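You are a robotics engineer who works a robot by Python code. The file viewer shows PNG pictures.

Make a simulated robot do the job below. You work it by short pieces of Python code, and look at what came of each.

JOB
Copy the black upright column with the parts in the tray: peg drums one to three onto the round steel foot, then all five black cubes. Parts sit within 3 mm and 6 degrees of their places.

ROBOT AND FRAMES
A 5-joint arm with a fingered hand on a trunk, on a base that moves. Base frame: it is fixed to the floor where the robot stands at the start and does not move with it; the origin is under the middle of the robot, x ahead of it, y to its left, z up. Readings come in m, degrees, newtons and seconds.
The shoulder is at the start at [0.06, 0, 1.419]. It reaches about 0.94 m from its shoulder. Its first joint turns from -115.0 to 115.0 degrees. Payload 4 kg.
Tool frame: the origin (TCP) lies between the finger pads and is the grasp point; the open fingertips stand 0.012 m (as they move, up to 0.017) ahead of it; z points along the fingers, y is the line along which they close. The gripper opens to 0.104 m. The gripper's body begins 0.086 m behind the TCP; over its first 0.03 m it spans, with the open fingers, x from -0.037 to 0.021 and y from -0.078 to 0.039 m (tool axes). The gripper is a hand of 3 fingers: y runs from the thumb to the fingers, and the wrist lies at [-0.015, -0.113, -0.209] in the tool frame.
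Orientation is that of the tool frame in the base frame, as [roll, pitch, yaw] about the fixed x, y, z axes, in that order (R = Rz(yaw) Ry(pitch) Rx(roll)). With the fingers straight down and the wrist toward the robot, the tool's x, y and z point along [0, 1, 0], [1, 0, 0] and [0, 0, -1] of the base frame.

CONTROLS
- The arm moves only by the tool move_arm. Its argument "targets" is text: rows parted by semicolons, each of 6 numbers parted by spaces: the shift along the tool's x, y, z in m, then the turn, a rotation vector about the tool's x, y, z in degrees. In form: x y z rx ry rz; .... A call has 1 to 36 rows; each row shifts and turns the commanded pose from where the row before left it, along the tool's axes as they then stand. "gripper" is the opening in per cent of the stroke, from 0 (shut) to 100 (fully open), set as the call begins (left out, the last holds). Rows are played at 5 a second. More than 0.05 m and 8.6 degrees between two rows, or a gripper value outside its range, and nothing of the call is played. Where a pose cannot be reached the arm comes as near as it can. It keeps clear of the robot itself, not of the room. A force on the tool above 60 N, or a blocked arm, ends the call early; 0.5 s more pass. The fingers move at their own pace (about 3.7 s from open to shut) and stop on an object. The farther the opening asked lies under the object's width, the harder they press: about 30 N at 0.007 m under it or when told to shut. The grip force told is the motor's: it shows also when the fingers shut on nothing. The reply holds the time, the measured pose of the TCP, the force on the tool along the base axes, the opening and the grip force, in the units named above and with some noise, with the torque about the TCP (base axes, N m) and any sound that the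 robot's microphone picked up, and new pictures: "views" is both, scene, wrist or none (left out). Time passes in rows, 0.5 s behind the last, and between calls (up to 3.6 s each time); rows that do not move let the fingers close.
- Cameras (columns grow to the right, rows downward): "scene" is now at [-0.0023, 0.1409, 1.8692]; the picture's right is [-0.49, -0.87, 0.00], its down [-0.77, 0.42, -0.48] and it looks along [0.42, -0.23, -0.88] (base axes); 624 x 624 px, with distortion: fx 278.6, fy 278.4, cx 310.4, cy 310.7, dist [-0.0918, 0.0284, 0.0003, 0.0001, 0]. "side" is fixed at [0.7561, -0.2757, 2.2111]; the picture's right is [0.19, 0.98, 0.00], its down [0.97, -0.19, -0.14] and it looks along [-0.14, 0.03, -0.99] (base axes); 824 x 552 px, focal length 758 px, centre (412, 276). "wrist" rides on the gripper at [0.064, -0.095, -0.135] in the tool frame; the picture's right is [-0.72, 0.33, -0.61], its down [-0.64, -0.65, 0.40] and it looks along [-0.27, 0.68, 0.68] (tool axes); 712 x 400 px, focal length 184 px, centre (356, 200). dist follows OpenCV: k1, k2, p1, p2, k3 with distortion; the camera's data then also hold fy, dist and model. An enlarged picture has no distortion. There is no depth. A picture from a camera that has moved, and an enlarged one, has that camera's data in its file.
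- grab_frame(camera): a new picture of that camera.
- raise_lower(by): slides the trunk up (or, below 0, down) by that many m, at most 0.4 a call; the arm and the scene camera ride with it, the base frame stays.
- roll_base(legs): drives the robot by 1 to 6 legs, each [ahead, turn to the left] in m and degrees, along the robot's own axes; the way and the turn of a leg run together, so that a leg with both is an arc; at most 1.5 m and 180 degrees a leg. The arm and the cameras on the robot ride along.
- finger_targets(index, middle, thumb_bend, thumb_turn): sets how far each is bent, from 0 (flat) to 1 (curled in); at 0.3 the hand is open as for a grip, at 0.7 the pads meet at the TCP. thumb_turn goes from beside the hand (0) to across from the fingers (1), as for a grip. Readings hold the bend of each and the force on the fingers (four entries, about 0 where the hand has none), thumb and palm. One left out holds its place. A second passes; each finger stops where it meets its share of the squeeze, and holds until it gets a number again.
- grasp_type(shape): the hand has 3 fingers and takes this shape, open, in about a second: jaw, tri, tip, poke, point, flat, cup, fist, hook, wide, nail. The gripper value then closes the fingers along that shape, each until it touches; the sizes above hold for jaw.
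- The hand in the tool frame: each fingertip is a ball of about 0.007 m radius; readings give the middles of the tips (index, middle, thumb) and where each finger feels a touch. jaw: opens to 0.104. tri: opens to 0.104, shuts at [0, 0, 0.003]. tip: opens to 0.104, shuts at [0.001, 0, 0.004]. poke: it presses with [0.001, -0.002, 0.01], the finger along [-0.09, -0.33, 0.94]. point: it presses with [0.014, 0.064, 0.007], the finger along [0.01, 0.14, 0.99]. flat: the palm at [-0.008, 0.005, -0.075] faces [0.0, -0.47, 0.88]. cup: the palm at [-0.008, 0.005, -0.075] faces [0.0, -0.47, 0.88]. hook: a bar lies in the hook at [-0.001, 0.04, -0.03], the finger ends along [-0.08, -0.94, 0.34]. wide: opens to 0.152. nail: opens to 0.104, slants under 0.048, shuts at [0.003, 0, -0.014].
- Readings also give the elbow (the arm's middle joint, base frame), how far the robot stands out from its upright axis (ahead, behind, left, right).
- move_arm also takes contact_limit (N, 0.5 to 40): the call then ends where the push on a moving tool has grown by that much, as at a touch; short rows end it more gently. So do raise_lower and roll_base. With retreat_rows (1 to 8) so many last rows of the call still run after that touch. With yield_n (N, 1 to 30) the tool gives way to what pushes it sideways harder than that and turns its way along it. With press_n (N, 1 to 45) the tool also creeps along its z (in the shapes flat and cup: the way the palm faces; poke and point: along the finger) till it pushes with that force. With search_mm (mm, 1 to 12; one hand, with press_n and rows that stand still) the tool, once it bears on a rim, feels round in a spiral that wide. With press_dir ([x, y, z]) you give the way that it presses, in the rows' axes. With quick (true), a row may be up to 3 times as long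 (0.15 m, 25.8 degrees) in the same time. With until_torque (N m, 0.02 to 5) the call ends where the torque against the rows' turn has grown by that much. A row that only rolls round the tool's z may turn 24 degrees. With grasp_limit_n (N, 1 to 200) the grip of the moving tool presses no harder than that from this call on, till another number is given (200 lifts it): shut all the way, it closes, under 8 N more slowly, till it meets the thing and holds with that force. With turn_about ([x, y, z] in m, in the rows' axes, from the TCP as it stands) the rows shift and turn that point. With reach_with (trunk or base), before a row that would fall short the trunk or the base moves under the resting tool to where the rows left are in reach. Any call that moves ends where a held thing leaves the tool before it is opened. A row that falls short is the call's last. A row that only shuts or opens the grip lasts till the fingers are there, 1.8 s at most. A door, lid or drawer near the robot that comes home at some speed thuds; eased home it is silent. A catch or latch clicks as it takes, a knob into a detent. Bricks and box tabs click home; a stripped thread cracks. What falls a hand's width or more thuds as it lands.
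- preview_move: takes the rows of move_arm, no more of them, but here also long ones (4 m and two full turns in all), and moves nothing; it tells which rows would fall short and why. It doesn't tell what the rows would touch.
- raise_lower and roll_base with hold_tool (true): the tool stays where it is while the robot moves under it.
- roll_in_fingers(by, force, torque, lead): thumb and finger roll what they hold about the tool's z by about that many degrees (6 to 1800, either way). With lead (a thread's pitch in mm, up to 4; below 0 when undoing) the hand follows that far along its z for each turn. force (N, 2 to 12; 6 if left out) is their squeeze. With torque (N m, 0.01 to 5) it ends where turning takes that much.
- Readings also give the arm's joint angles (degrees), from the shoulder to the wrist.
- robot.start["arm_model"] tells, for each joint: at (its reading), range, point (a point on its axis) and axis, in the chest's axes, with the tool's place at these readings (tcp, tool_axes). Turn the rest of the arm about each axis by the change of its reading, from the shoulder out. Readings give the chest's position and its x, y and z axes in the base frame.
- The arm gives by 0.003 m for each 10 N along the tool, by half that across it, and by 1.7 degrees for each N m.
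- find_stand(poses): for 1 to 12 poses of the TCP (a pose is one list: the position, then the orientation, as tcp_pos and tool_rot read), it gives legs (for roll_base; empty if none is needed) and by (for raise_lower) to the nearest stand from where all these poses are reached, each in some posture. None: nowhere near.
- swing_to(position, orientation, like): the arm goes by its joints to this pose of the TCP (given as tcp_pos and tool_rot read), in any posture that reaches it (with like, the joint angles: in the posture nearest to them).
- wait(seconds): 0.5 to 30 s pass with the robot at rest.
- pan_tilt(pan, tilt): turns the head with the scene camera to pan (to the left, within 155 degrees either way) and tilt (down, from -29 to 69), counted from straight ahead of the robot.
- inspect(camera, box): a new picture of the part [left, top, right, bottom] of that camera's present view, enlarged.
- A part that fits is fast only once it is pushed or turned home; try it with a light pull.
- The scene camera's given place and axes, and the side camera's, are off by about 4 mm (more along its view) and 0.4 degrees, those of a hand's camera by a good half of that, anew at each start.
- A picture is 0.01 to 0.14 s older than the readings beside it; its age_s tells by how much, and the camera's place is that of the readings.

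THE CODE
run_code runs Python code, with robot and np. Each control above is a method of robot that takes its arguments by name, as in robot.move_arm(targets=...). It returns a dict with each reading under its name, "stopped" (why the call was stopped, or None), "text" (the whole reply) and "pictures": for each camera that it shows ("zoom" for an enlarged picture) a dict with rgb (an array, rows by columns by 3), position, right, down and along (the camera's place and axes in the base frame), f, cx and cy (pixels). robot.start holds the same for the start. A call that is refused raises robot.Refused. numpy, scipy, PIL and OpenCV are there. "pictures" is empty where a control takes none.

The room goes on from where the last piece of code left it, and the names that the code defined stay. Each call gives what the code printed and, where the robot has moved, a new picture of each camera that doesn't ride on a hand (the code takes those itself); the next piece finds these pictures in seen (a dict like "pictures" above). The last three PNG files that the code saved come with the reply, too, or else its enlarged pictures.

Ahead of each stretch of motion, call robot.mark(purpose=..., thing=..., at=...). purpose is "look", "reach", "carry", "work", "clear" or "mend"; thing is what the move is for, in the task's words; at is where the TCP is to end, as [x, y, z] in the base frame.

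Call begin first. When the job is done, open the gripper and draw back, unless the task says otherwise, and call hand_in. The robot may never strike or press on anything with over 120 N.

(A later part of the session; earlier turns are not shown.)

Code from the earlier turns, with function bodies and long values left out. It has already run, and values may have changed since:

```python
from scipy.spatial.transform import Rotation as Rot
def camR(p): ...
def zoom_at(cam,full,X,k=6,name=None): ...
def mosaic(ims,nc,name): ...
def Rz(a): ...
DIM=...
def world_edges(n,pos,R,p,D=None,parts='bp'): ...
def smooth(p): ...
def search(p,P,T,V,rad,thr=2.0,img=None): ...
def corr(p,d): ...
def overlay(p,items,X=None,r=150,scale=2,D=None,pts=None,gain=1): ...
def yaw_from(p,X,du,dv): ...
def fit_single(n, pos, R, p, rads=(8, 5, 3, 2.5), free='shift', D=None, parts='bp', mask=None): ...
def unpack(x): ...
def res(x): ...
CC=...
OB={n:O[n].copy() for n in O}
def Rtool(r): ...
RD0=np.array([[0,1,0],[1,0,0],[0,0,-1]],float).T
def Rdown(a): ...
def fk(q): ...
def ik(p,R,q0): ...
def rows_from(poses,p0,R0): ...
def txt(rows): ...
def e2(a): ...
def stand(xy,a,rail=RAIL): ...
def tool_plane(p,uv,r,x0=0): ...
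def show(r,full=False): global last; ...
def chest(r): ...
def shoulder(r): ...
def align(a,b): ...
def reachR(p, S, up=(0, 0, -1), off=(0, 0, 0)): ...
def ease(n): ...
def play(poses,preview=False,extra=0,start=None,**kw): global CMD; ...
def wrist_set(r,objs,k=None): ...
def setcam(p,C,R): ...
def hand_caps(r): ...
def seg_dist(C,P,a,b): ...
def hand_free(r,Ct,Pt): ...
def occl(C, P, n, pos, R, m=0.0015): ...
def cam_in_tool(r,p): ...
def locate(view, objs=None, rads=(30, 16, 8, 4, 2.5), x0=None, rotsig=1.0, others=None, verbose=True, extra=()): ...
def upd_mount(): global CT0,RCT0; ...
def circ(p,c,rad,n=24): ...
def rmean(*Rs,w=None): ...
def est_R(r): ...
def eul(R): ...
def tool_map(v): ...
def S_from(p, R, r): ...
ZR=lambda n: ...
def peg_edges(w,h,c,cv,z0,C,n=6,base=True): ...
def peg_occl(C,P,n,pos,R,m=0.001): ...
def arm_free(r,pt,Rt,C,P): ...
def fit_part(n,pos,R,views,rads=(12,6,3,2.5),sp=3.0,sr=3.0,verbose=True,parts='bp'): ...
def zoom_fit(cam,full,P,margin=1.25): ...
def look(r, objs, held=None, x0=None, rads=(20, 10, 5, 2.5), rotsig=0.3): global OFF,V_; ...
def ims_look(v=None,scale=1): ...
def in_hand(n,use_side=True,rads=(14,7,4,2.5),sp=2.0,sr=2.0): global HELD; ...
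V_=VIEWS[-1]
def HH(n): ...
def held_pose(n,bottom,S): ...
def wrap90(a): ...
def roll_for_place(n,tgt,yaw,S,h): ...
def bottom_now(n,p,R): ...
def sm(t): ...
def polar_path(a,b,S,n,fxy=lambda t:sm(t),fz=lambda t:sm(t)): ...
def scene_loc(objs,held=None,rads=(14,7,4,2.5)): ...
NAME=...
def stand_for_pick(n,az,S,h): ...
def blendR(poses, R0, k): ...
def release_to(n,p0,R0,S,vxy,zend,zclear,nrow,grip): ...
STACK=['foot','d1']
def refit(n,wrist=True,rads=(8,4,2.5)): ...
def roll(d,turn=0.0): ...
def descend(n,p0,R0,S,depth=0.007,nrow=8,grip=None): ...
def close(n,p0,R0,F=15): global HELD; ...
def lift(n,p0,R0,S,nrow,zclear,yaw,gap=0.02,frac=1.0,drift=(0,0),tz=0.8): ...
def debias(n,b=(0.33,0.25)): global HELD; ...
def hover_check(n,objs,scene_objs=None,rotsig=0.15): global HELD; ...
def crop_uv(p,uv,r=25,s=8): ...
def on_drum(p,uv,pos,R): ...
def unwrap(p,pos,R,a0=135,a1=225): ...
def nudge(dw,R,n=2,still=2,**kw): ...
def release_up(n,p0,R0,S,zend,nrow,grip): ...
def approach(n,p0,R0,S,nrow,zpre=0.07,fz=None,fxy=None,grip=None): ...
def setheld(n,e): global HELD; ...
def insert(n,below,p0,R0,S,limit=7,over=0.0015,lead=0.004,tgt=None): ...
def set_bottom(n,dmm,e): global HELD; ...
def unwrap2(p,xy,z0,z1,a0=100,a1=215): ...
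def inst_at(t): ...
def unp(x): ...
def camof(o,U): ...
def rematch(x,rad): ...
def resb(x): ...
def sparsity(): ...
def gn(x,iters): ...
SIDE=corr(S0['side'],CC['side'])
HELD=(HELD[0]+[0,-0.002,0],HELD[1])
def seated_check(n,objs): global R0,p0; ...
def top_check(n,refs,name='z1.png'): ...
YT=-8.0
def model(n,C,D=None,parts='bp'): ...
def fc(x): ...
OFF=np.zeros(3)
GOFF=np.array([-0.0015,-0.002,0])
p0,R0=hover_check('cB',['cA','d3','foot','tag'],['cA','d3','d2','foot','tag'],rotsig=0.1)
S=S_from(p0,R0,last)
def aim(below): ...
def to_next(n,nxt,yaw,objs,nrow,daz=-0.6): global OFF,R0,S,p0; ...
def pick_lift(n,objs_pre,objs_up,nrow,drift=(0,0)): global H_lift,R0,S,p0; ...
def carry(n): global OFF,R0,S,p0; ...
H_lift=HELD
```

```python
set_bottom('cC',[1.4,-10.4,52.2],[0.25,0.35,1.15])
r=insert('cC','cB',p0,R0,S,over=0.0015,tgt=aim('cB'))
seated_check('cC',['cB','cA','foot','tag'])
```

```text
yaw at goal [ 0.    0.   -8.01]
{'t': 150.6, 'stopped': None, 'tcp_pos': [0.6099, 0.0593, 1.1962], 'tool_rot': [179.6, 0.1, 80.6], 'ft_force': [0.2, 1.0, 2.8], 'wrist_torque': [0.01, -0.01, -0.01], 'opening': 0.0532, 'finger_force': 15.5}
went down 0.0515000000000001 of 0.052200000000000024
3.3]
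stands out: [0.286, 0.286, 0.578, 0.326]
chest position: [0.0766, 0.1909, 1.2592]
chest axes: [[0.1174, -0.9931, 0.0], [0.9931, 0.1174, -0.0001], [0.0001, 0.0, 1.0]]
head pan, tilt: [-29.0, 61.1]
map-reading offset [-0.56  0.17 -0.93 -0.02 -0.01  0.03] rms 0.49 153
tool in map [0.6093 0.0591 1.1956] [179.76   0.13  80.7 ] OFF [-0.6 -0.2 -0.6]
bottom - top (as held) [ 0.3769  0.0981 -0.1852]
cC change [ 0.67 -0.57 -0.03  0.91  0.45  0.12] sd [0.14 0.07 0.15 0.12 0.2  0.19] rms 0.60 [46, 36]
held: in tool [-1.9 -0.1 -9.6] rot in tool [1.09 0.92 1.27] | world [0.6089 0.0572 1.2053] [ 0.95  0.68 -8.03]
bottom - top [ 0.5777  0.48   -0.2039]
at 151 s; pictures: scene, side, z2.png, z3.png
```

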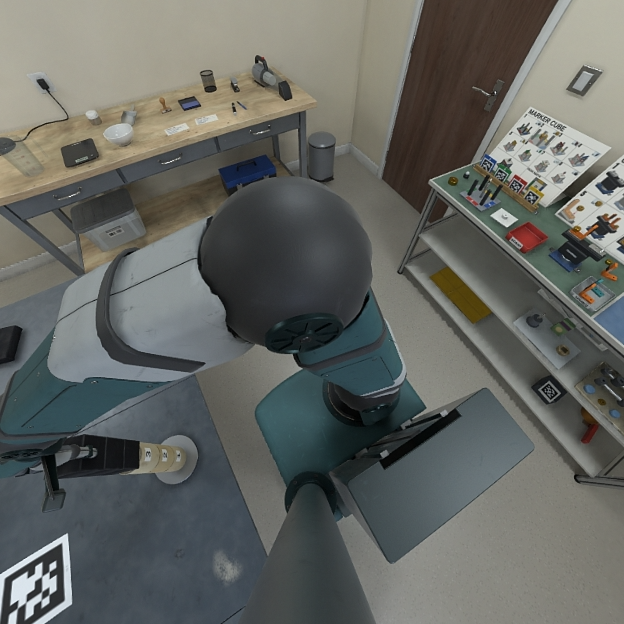

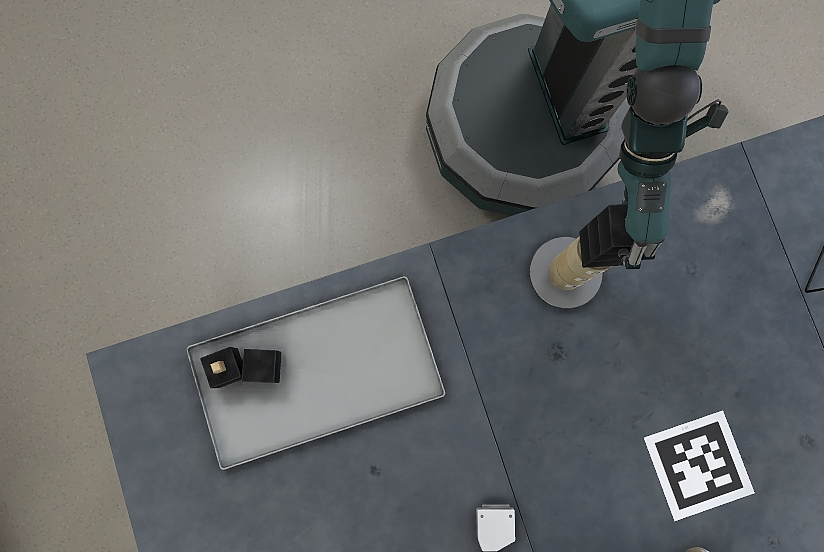

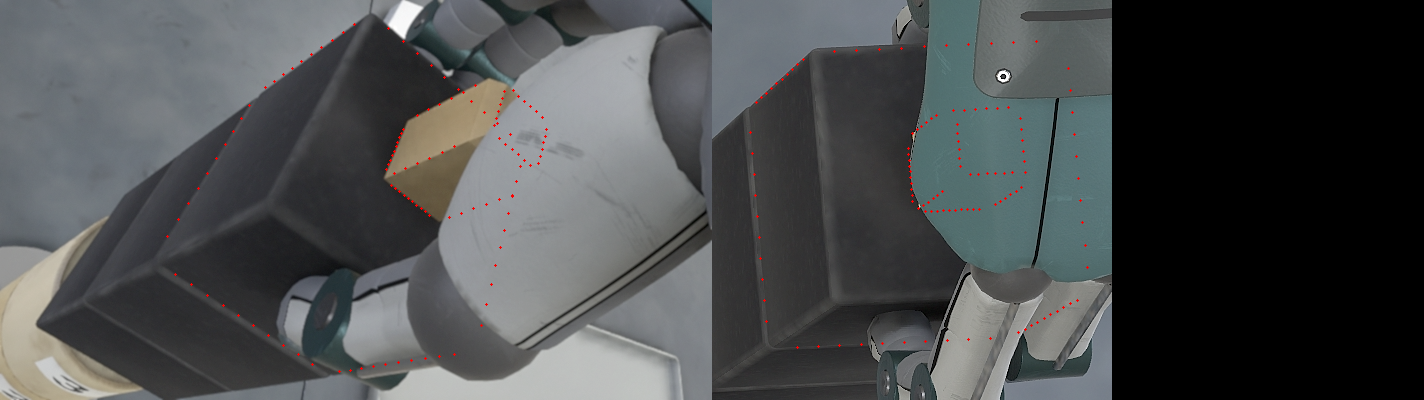

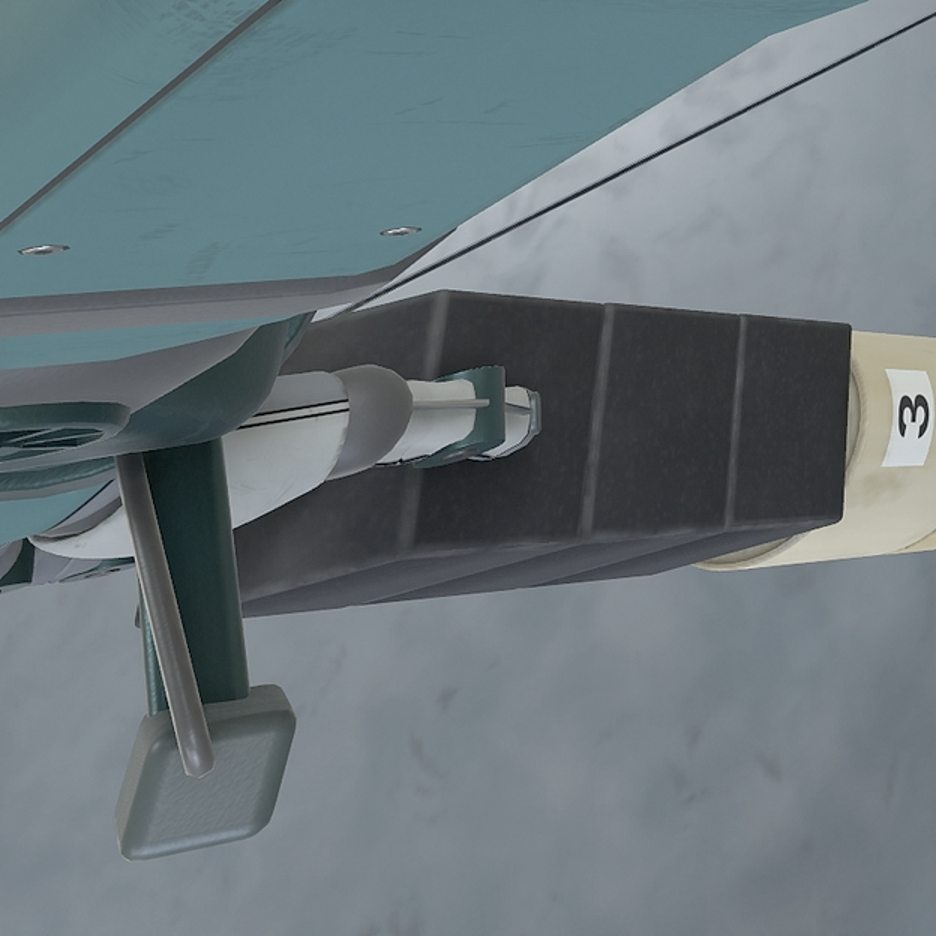

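```python
GOFF=np.array([-0.0015,-0.001,0])
to_next('cC','cD',-8.0,['cD','cE'],16,daz=-0.3)
```

```text
{'t': 153.4, 'stopped': None, 'tcp_pos': [0.6108, 0.0598, 1.2736], 'tool_rot': [179.6, 0.1, 80.6], 'ft_force': [-0.4, 0.6, -0.7], 'wrist_torque': [0.03, 0.0, 0.02], 'opening': 0.082, 'finger_force': 0.2}
{'t': 157.8, 'stopped': None, 'tcp_pos': [0.7147, -0.7824, 1.2737], 'tool_rot': [179.9, 0.0, 81.2], 'ft_force': [-0.1, 0.2, -0.5], 'wrist_torque': [0.02, -0.01, 0.02], 'opening': 0.082, 'finger_force': 0.0}
asked 0.8486 rolled 0.8507 side 0.0028 [0.1772, -0.6529, -82.8]
map-reading offset [-0.47  0.11  1.2   0.    0.    0.02] rms 0.32 139
tool in map [ 0.7142 -0.7823  1.2749] [179.88   0.01  81.22] OFF [-0.5  0.1  1.2]
azimuth at the cube 10.696377435945934 10.39660343153833
cC change [ 0.23  0.28  0.02 -0.02 -0.02 -0.26] sd [0.04 0.05 0.1  0.05 0.05 0.17] rms 0.51 [122]
cC rel. foot [ -0.38   1.11 435.04] [-0.02 -0.02 -8.26]
{'t': 161.5, 'stopped': None, 'tcp_pos': [0.6684, -0.608, 0.8798], 'tool_rot': [180.0, 0.1, 100.5], 'ft_force': [0.0, 1.0, -0.6], 'wrist_torque': [0.01, 0.0, 0.01], 'opening': 0.082, 'finger_force': 0.1}
map-reading offset [ 0.71 -0.72 -0.22 -0.01  0.01  0.03] rms 0.26 154
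tool in map [ 0.6687 -0.6085  0.8808] [-179.95    0.04  100.6 ] OFF [ 0.3 -0.5  1. ]
at 162 s; pictures: scene, side, z2.png
```

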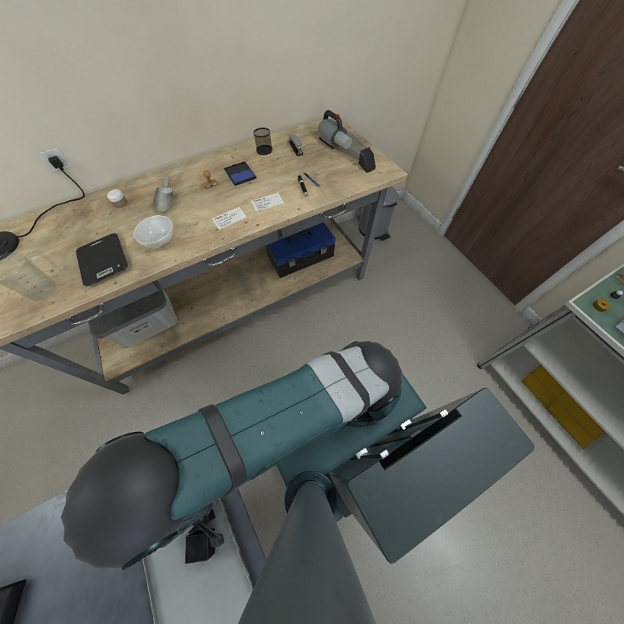

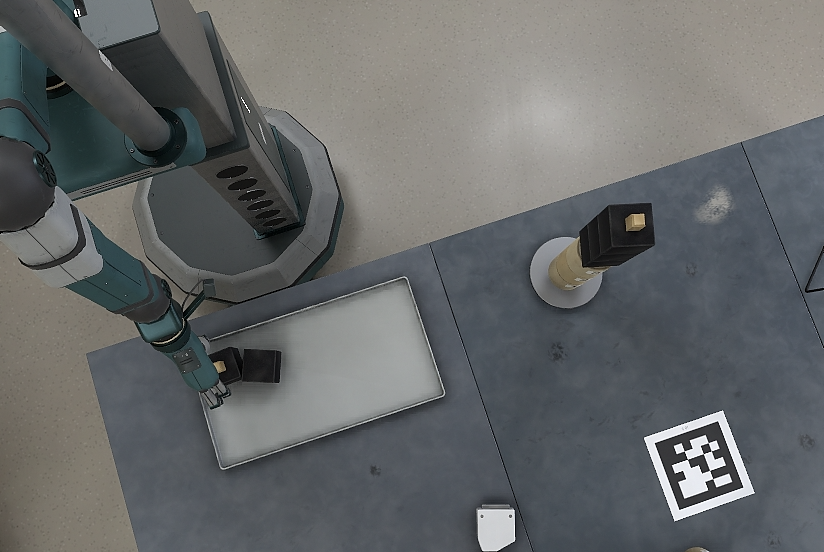

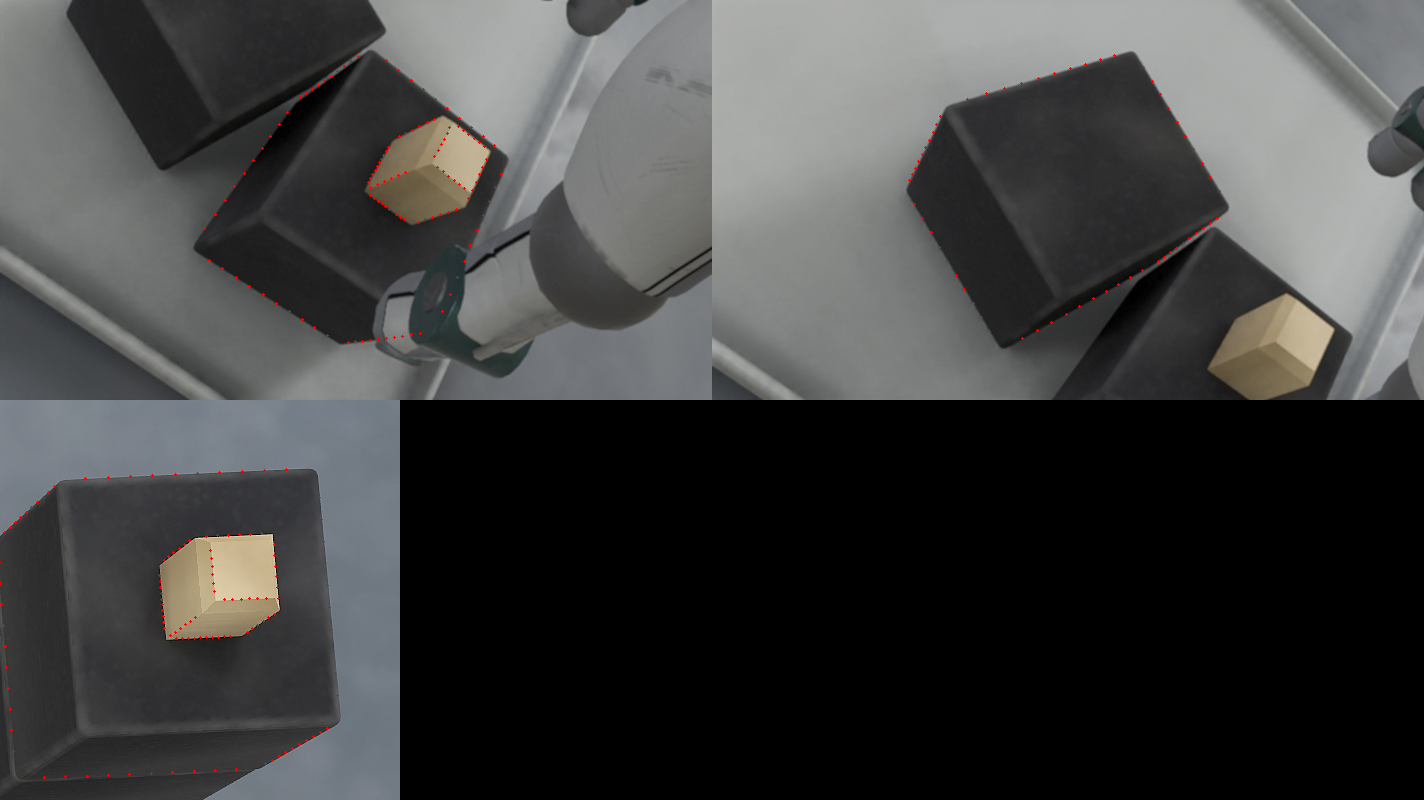

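```python
YT=-8.2
pick_lift('cD',['cD','cE'],['cE'],19,drift=(0,-0.003))
carry('cD')
```

```text
{'t': 163.4, 'stopped': None, 'tcp_pos': [0.6668, -0.6103, 0.8128], 'tool_rot': [180.0, 0.1, 100.5], 'ft_force': [0.3, -0.1, -0.2], 'wrist_torque': [0.02, -0.01, -0.02], 'opening': 0.082, 'finger_force': 0.2}
map-reading offset [ 0.21  0.73 -0.92 -0.01  0.    0.02] rms 0.33 99
tool in map [ 0.6673 -0.6101  0.8128] [-179.96    0.1   100.55] OFF [0.5 0.2 0. ]
part in tool [-1.4 -1.  -9.5] [ 0.1  -0.04 -0.15]
{'t': 165.2, 'stopped': None, 'tcp_pos': [0.6669, -0.6101, 0.8125], 'tool_rot': [180.0, 0.1, 100.5], 'ft_force': [0.3, 0.0, -0.3], 'wrist_torque': [0.01, 0.02, 0.01], 'opening': 0.0534, 'finger_force': 14.8}
[8.7, 5.3, 0.0, 0.1, 13.9, 0.1] [[0.0058, 0.0332, 0.0039], [-0.0107, 0.0335, 0.0047], [-0.0004, -0.0357, 0.0025]] [[0.0062, 0.0296, 0.0044], [-0.0113, 0.029, 0.004], [-0.0001, -0.0305, 0.0036]]
planned roll -0.8401564577646173 via [ 0.7134 -0.7754  1.2596]
{'t': 170.1, 'stopped': None, 'tcp_pos': [0.7114, -0.7757, 1.3082], 'tool_rot': [179.9, 0.1, 81.7], 'ft_force': [-0.5, -0.9, 0.3], 'wrist_torque': [-0.04, -0.02, 0.0], 'opening': 0.0525, 'finger_force': 15.6}
map-reading offset [-1.1  -0.66  2.04  0.    0.01 -0.01] rms 0.19 63
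tool in map [ 0.7108 -0.7762  1.3103] [179.99   0.08  81.69] OFF [-0.6 -0.5  2.1]
cD change [ 0.96 -0.45 -0.14 -1.6   0.57 -0.75] sd [0.14 0.14 0.26 0.12 0.15 0.2 ] rms 0.50 [50, 24]
held: in tool [-1.7 -0.  -9.4] rot in tool [-1.57  0.27 -0.91] | world [ 0.7105 -0.7778  1.3196] [-1.65  0.26 -9.21]
gap over the peg 0.021917471668817044
{'t': 174.4, 'stopped': None, 'tcp_pos': [0.6047, 0.0325, 1.3084], 'tool_rot': [180.0, 0.0, 83.0], 'ft_force': [-0.7, -0.5, -0.2], 'wrist_torque': [0.03, 0.0, -0.01], 'opening': 0.0525, 'finger_force': 15.5}
asked -0.8109 rolled -0.8087 side -0.0077 [0.0693, 0.1427, -81.8]
map-reading offset [-1.1  -0.79 -1.49 -0.05 -0.12  0.02] rms 0.53 182
tool in map [0.6039 0.0316 1.3072] [179.9    0.09  83.01] OFF [-0.8 -0.9 -1.2]
cD change [-0.23  0.34  0.59  0.69 -0.1  -0.51] sd [0.1  0.08 0.17 0.11 0.16 0.18] rms 0.56 [47, 38]
held: in tool [ -1.3  -0.3 -10. ] rot in tool [-0.87  0.27 -1.42] | world [0.6034 0.0303 1.3171] [-0.96  0.16 -8.41]
bottom - top [ -4.83 -28.76  51.63]
scene [ 1.37  1.97 -2.25 -0.08 -0.15  0.  ] rms 0.42 [94, 32, 41, 37, 21]
cD change [-0.26  0.6  -0.69 -0.39 -0.19  0.22] sd [0.13 0.08 0.13 0.12 0.22 0.16] rms 0.47 [38, 28]
[ -4.88 -28.57  50.95] [-1.32 -0.08 -8.19]
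cD change [ 0.05 -0.08 -0.23  0.22  0.04 -0.11] sd [0.11 0.08 0.15 0.11 0.16 0.15] rms 0.59 [47, 36, 28]
[ -4.82 -28.6   51.4 ] [-0.74  0.24 -8.52]
yaw at goal [-0.      0.     -6.5038] [-0.0014 -0.0002 -0.0097] [-0.655   0.3406 -1.53  ]
with the pose from the lift [ -4.6944 -29.8187  51.0551] [-1.5664  0.2712 -0.9073]
at 174 s; pictures: scene, side, z1.png, z2.png
```

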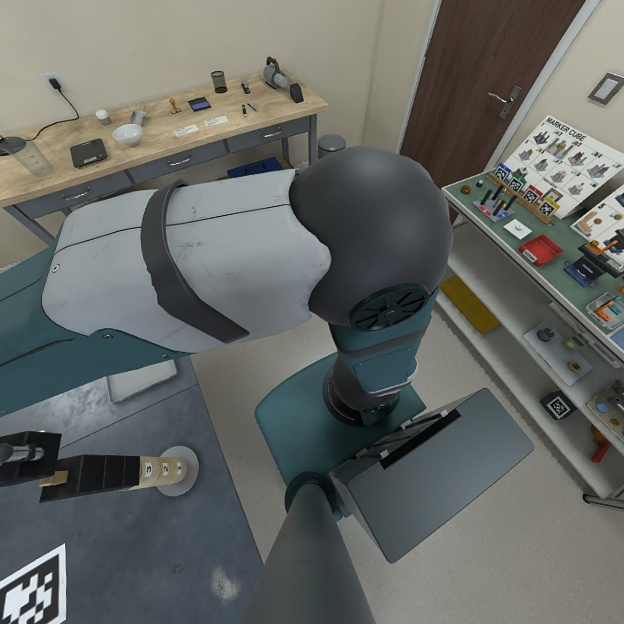

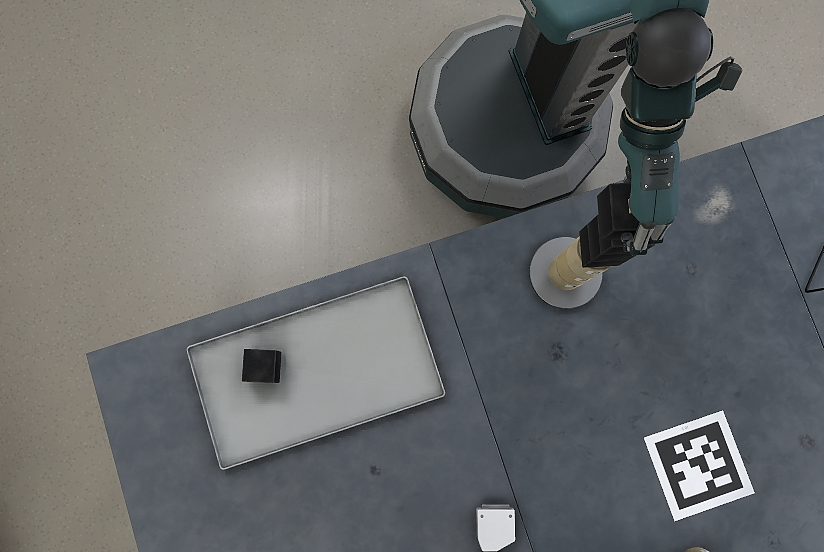

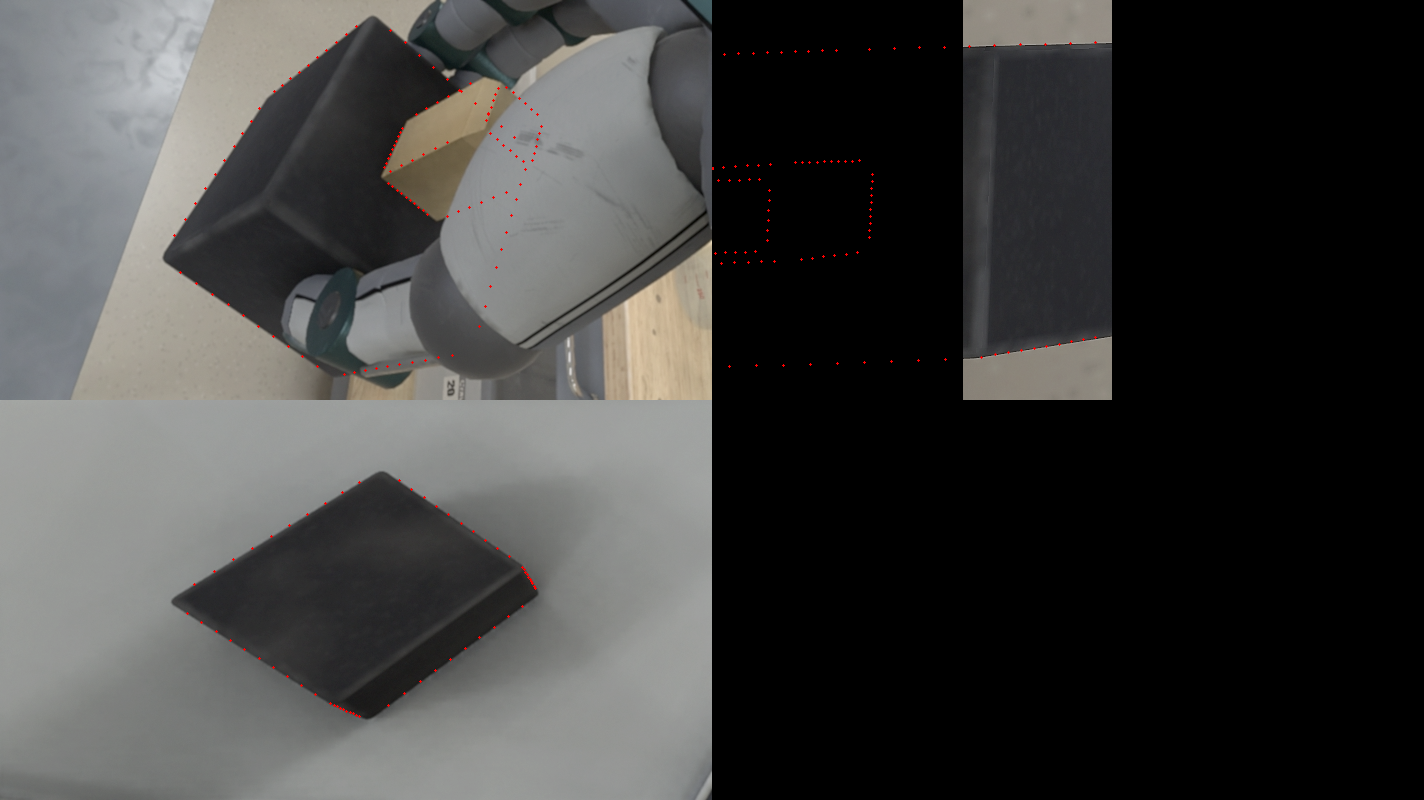

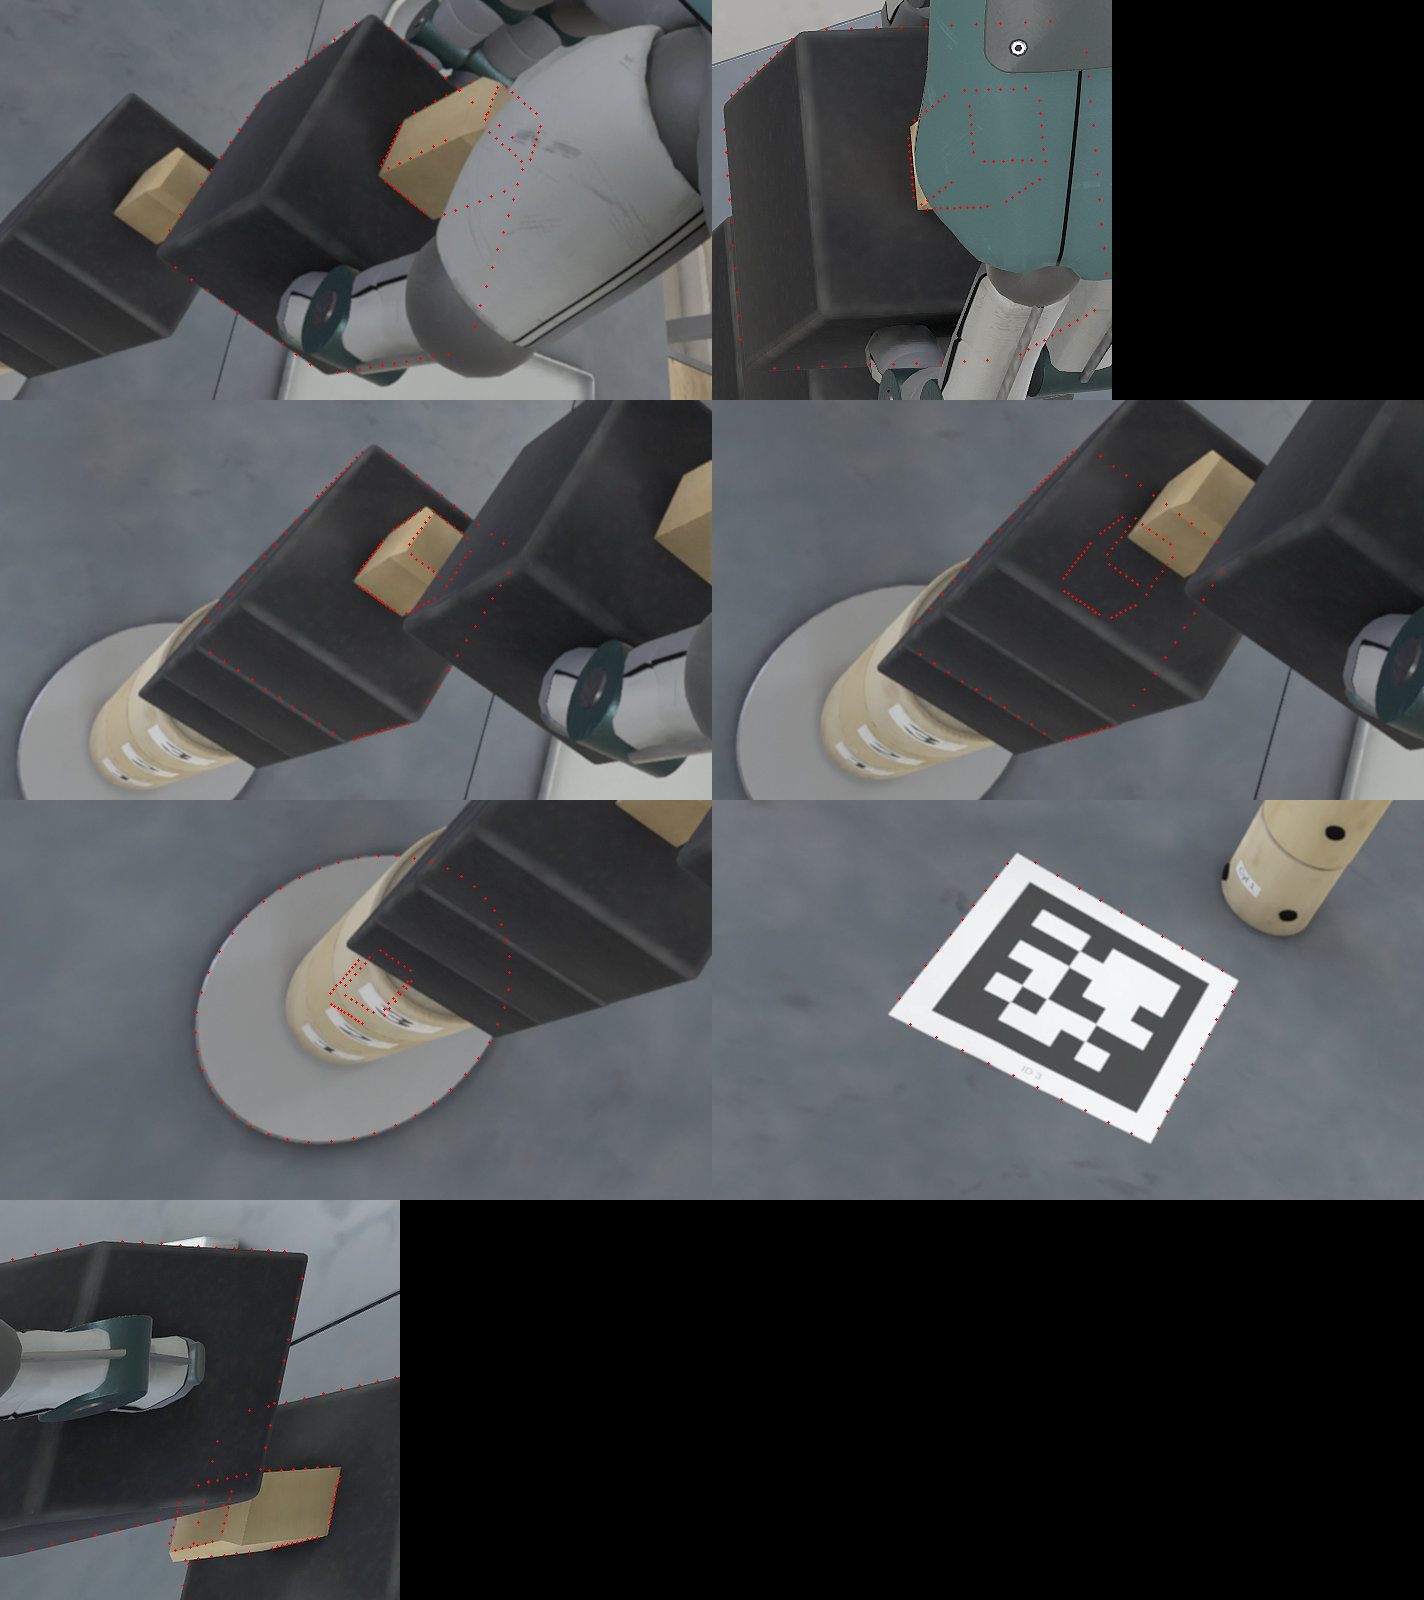

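```python
set_bottom('cD',[-4.82,-28.7,51.3],[-1.4,0.2,-1.3])
def to_hover(n,h=0.042,nrow=5):
    below=STACK[-1];tgt=aim(below)+[0,0,h];b=bottom_now(n,p0,R0);Rg=held_pose(n,tgt,S)[1];rv=Rot.from_matrix(Rg@R0.T).as_rotvec();off=HELD[0]-HELD[1][:,2]*HH(n);poses=[]
    for u in ease(nrow):
        R=Rot.from_rotvec(rv*u).as_matrix()@R0;poses.append((b+(tgt-b)*u-R@off,R))
    print('yaw at goal',eul(Rg@HELD[1]))
    robot.mark(purpose='carry',thing=NAME[n],at=[float(v) for v in poses[-1][0]-[0,0,h]])
    return show(play(poses,start=(p0,R0),views='wrist'))
r=to_hover('cD');H_lift=HELD
p0,R0=hover_check('cD',['cC','cB','foot','tag'],['cC','cB','d3','foot','tag'],rotsig=0.1);S=S_from(p0,R0,last)
print('as held before',(p0+R0@(H_lift[0]-H_lift[1][:,2]*DIM['sh'])-OB['cC'][:3])*1e3,eul(R0@H_lift[1]))
```

```text
yaw at goal [ 0.     0.    -7.432]
{'t': 176.5, 'stopped': None, 'tcp_pos': [0.6091, 0.0609, 1.2989], 'tool_rot': [179.8, -1.6, 83.8], 'ft_force': [0.2, -1.4, 0.0], 'wrist_torque': [0.0, -0.01, 0.0], 'opening': 0.0525, 'finger_force': 15.0}
map-reading offset [ 1.48  0.66  1.67 -0.05  0.02 -0.  ] rms 0.48 154
tool in map [0.6098 0.0605 1.2994] [179.76  -1.52  83.77] OFF [ 0.7 -0.4  0.5]
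cD change [-0.76 -1.04 -0.77  0.19 -0.57  0.04] sd [0.11 0.05 0.13 0.1  0.16 0.21] rms 0.64 [42, 40]
held: in tool [-1.9 -1.  -8.9] rot in tool [-1.14 -0.33 -1.25] | world [0.6085 0.0586 1.3082] [ 0.38 -0.54 -7.49]
bottom - top [ 1.15  0.77 42.7 ]
scene [ 1.16  1.89 -2.21 -0.08 -0.16 -0.  ] rms 0.42 [65, 33, 41, 37, 21]
cD change [-0.14  0.17 -0.54 -0.01  0.2   0.11] sd [0.11 0.07 0.13 0.11 0.19 0.2 ] rms 0.39 [40, 14]
[ 0.8   0.93 42.16] [ 0.35 -0.35 -7.39]
cD change [-0.46  0.1  -0.26  0.73 -0.11  0.88] sd [0.13 0.06 0.11 0.11 0.21 0.19] rms 0.65 [42, 39, 22]
[ 0.8   1.65 42.45] [ 1.13 -0.57 -6.63]
as held before [ 1.3214  1.6073 43.4707] [ 0.1242 -0.0083 -7.5344]
at 177 s; pictures: scene, side, z2.png
```

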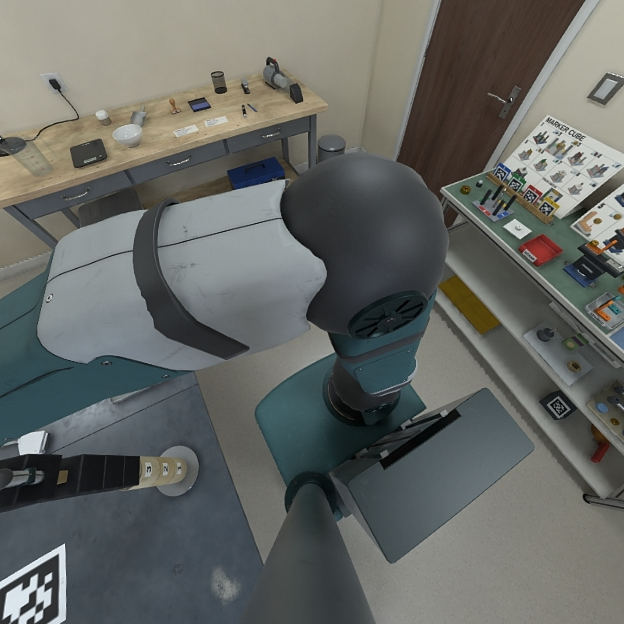

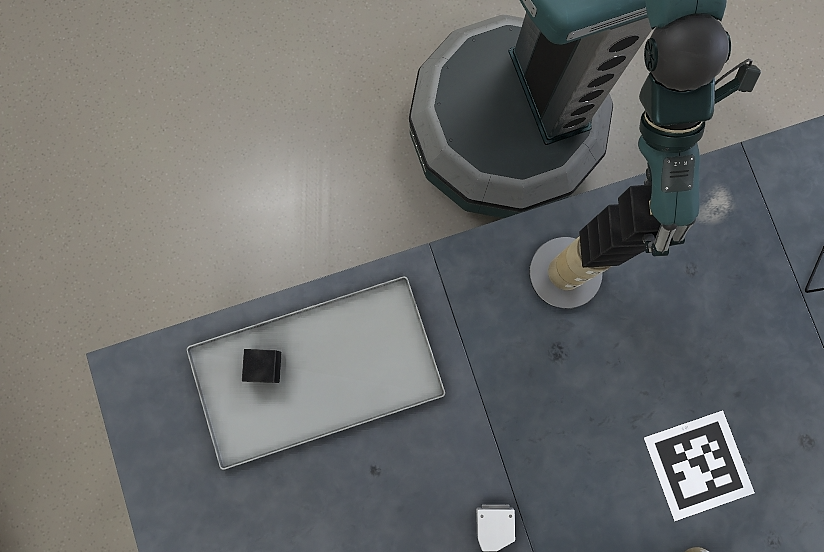

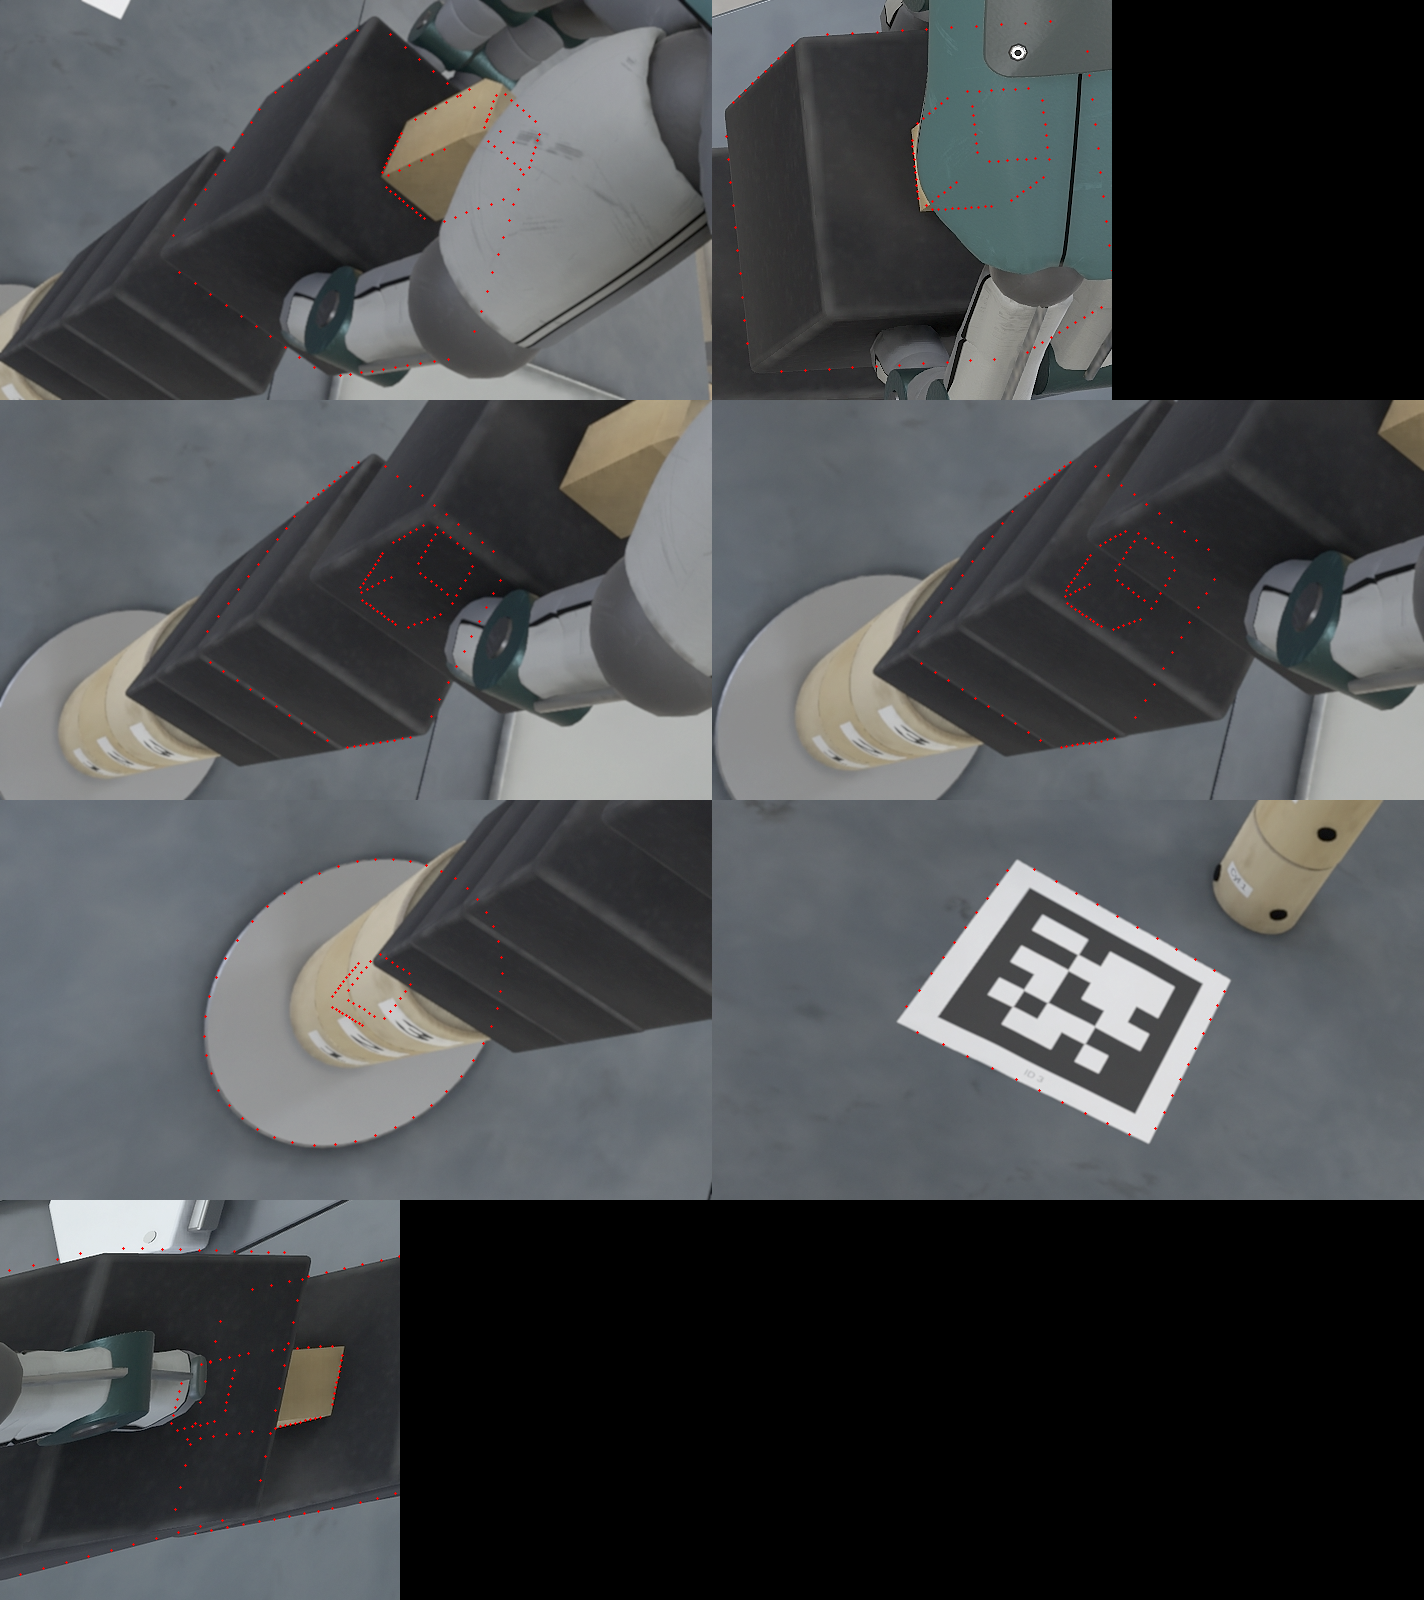

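```python
sf,sz=scene_loc(['cC','cB','d3','foot','tag'],held='cD');pos,Ro=p0+R0@H_lift[0],R0@H_lift[1]
c_=setcam(zoom_at('scene',sf,pos-[0,0,0.07],6),sf['position'],camR(sf));b_=corr(zoom_at('side',SIDE,pos-[0,0,0.07],6),CC['side'])
items=[('cD',pos,Ro),('cC',OB['cC'][:3],Rz(OB['cC'][3]))]
overlay(c_,items,scale=2.2,gain=1.7).save('z1.png');overlay(b_,items,scale=1.8,gain=1.7).save('z2.png')
g=setcam(V_['full'],*V_['cam']);a_=setcam(zoom_at('wrist',g,pos-[0,0,0.05],4),*V_['cam']);overlay(a_,items,scale=2,gain=1.7).save('z3.png')
```

```text
scene [ 1.15  1.9  -2.18 -0.08 -0.16 -0.  ] rms 0.42 [62, 33, 41, 38, 21]
at 177 s; pictures: z1.png, z2.png, z3.png
```

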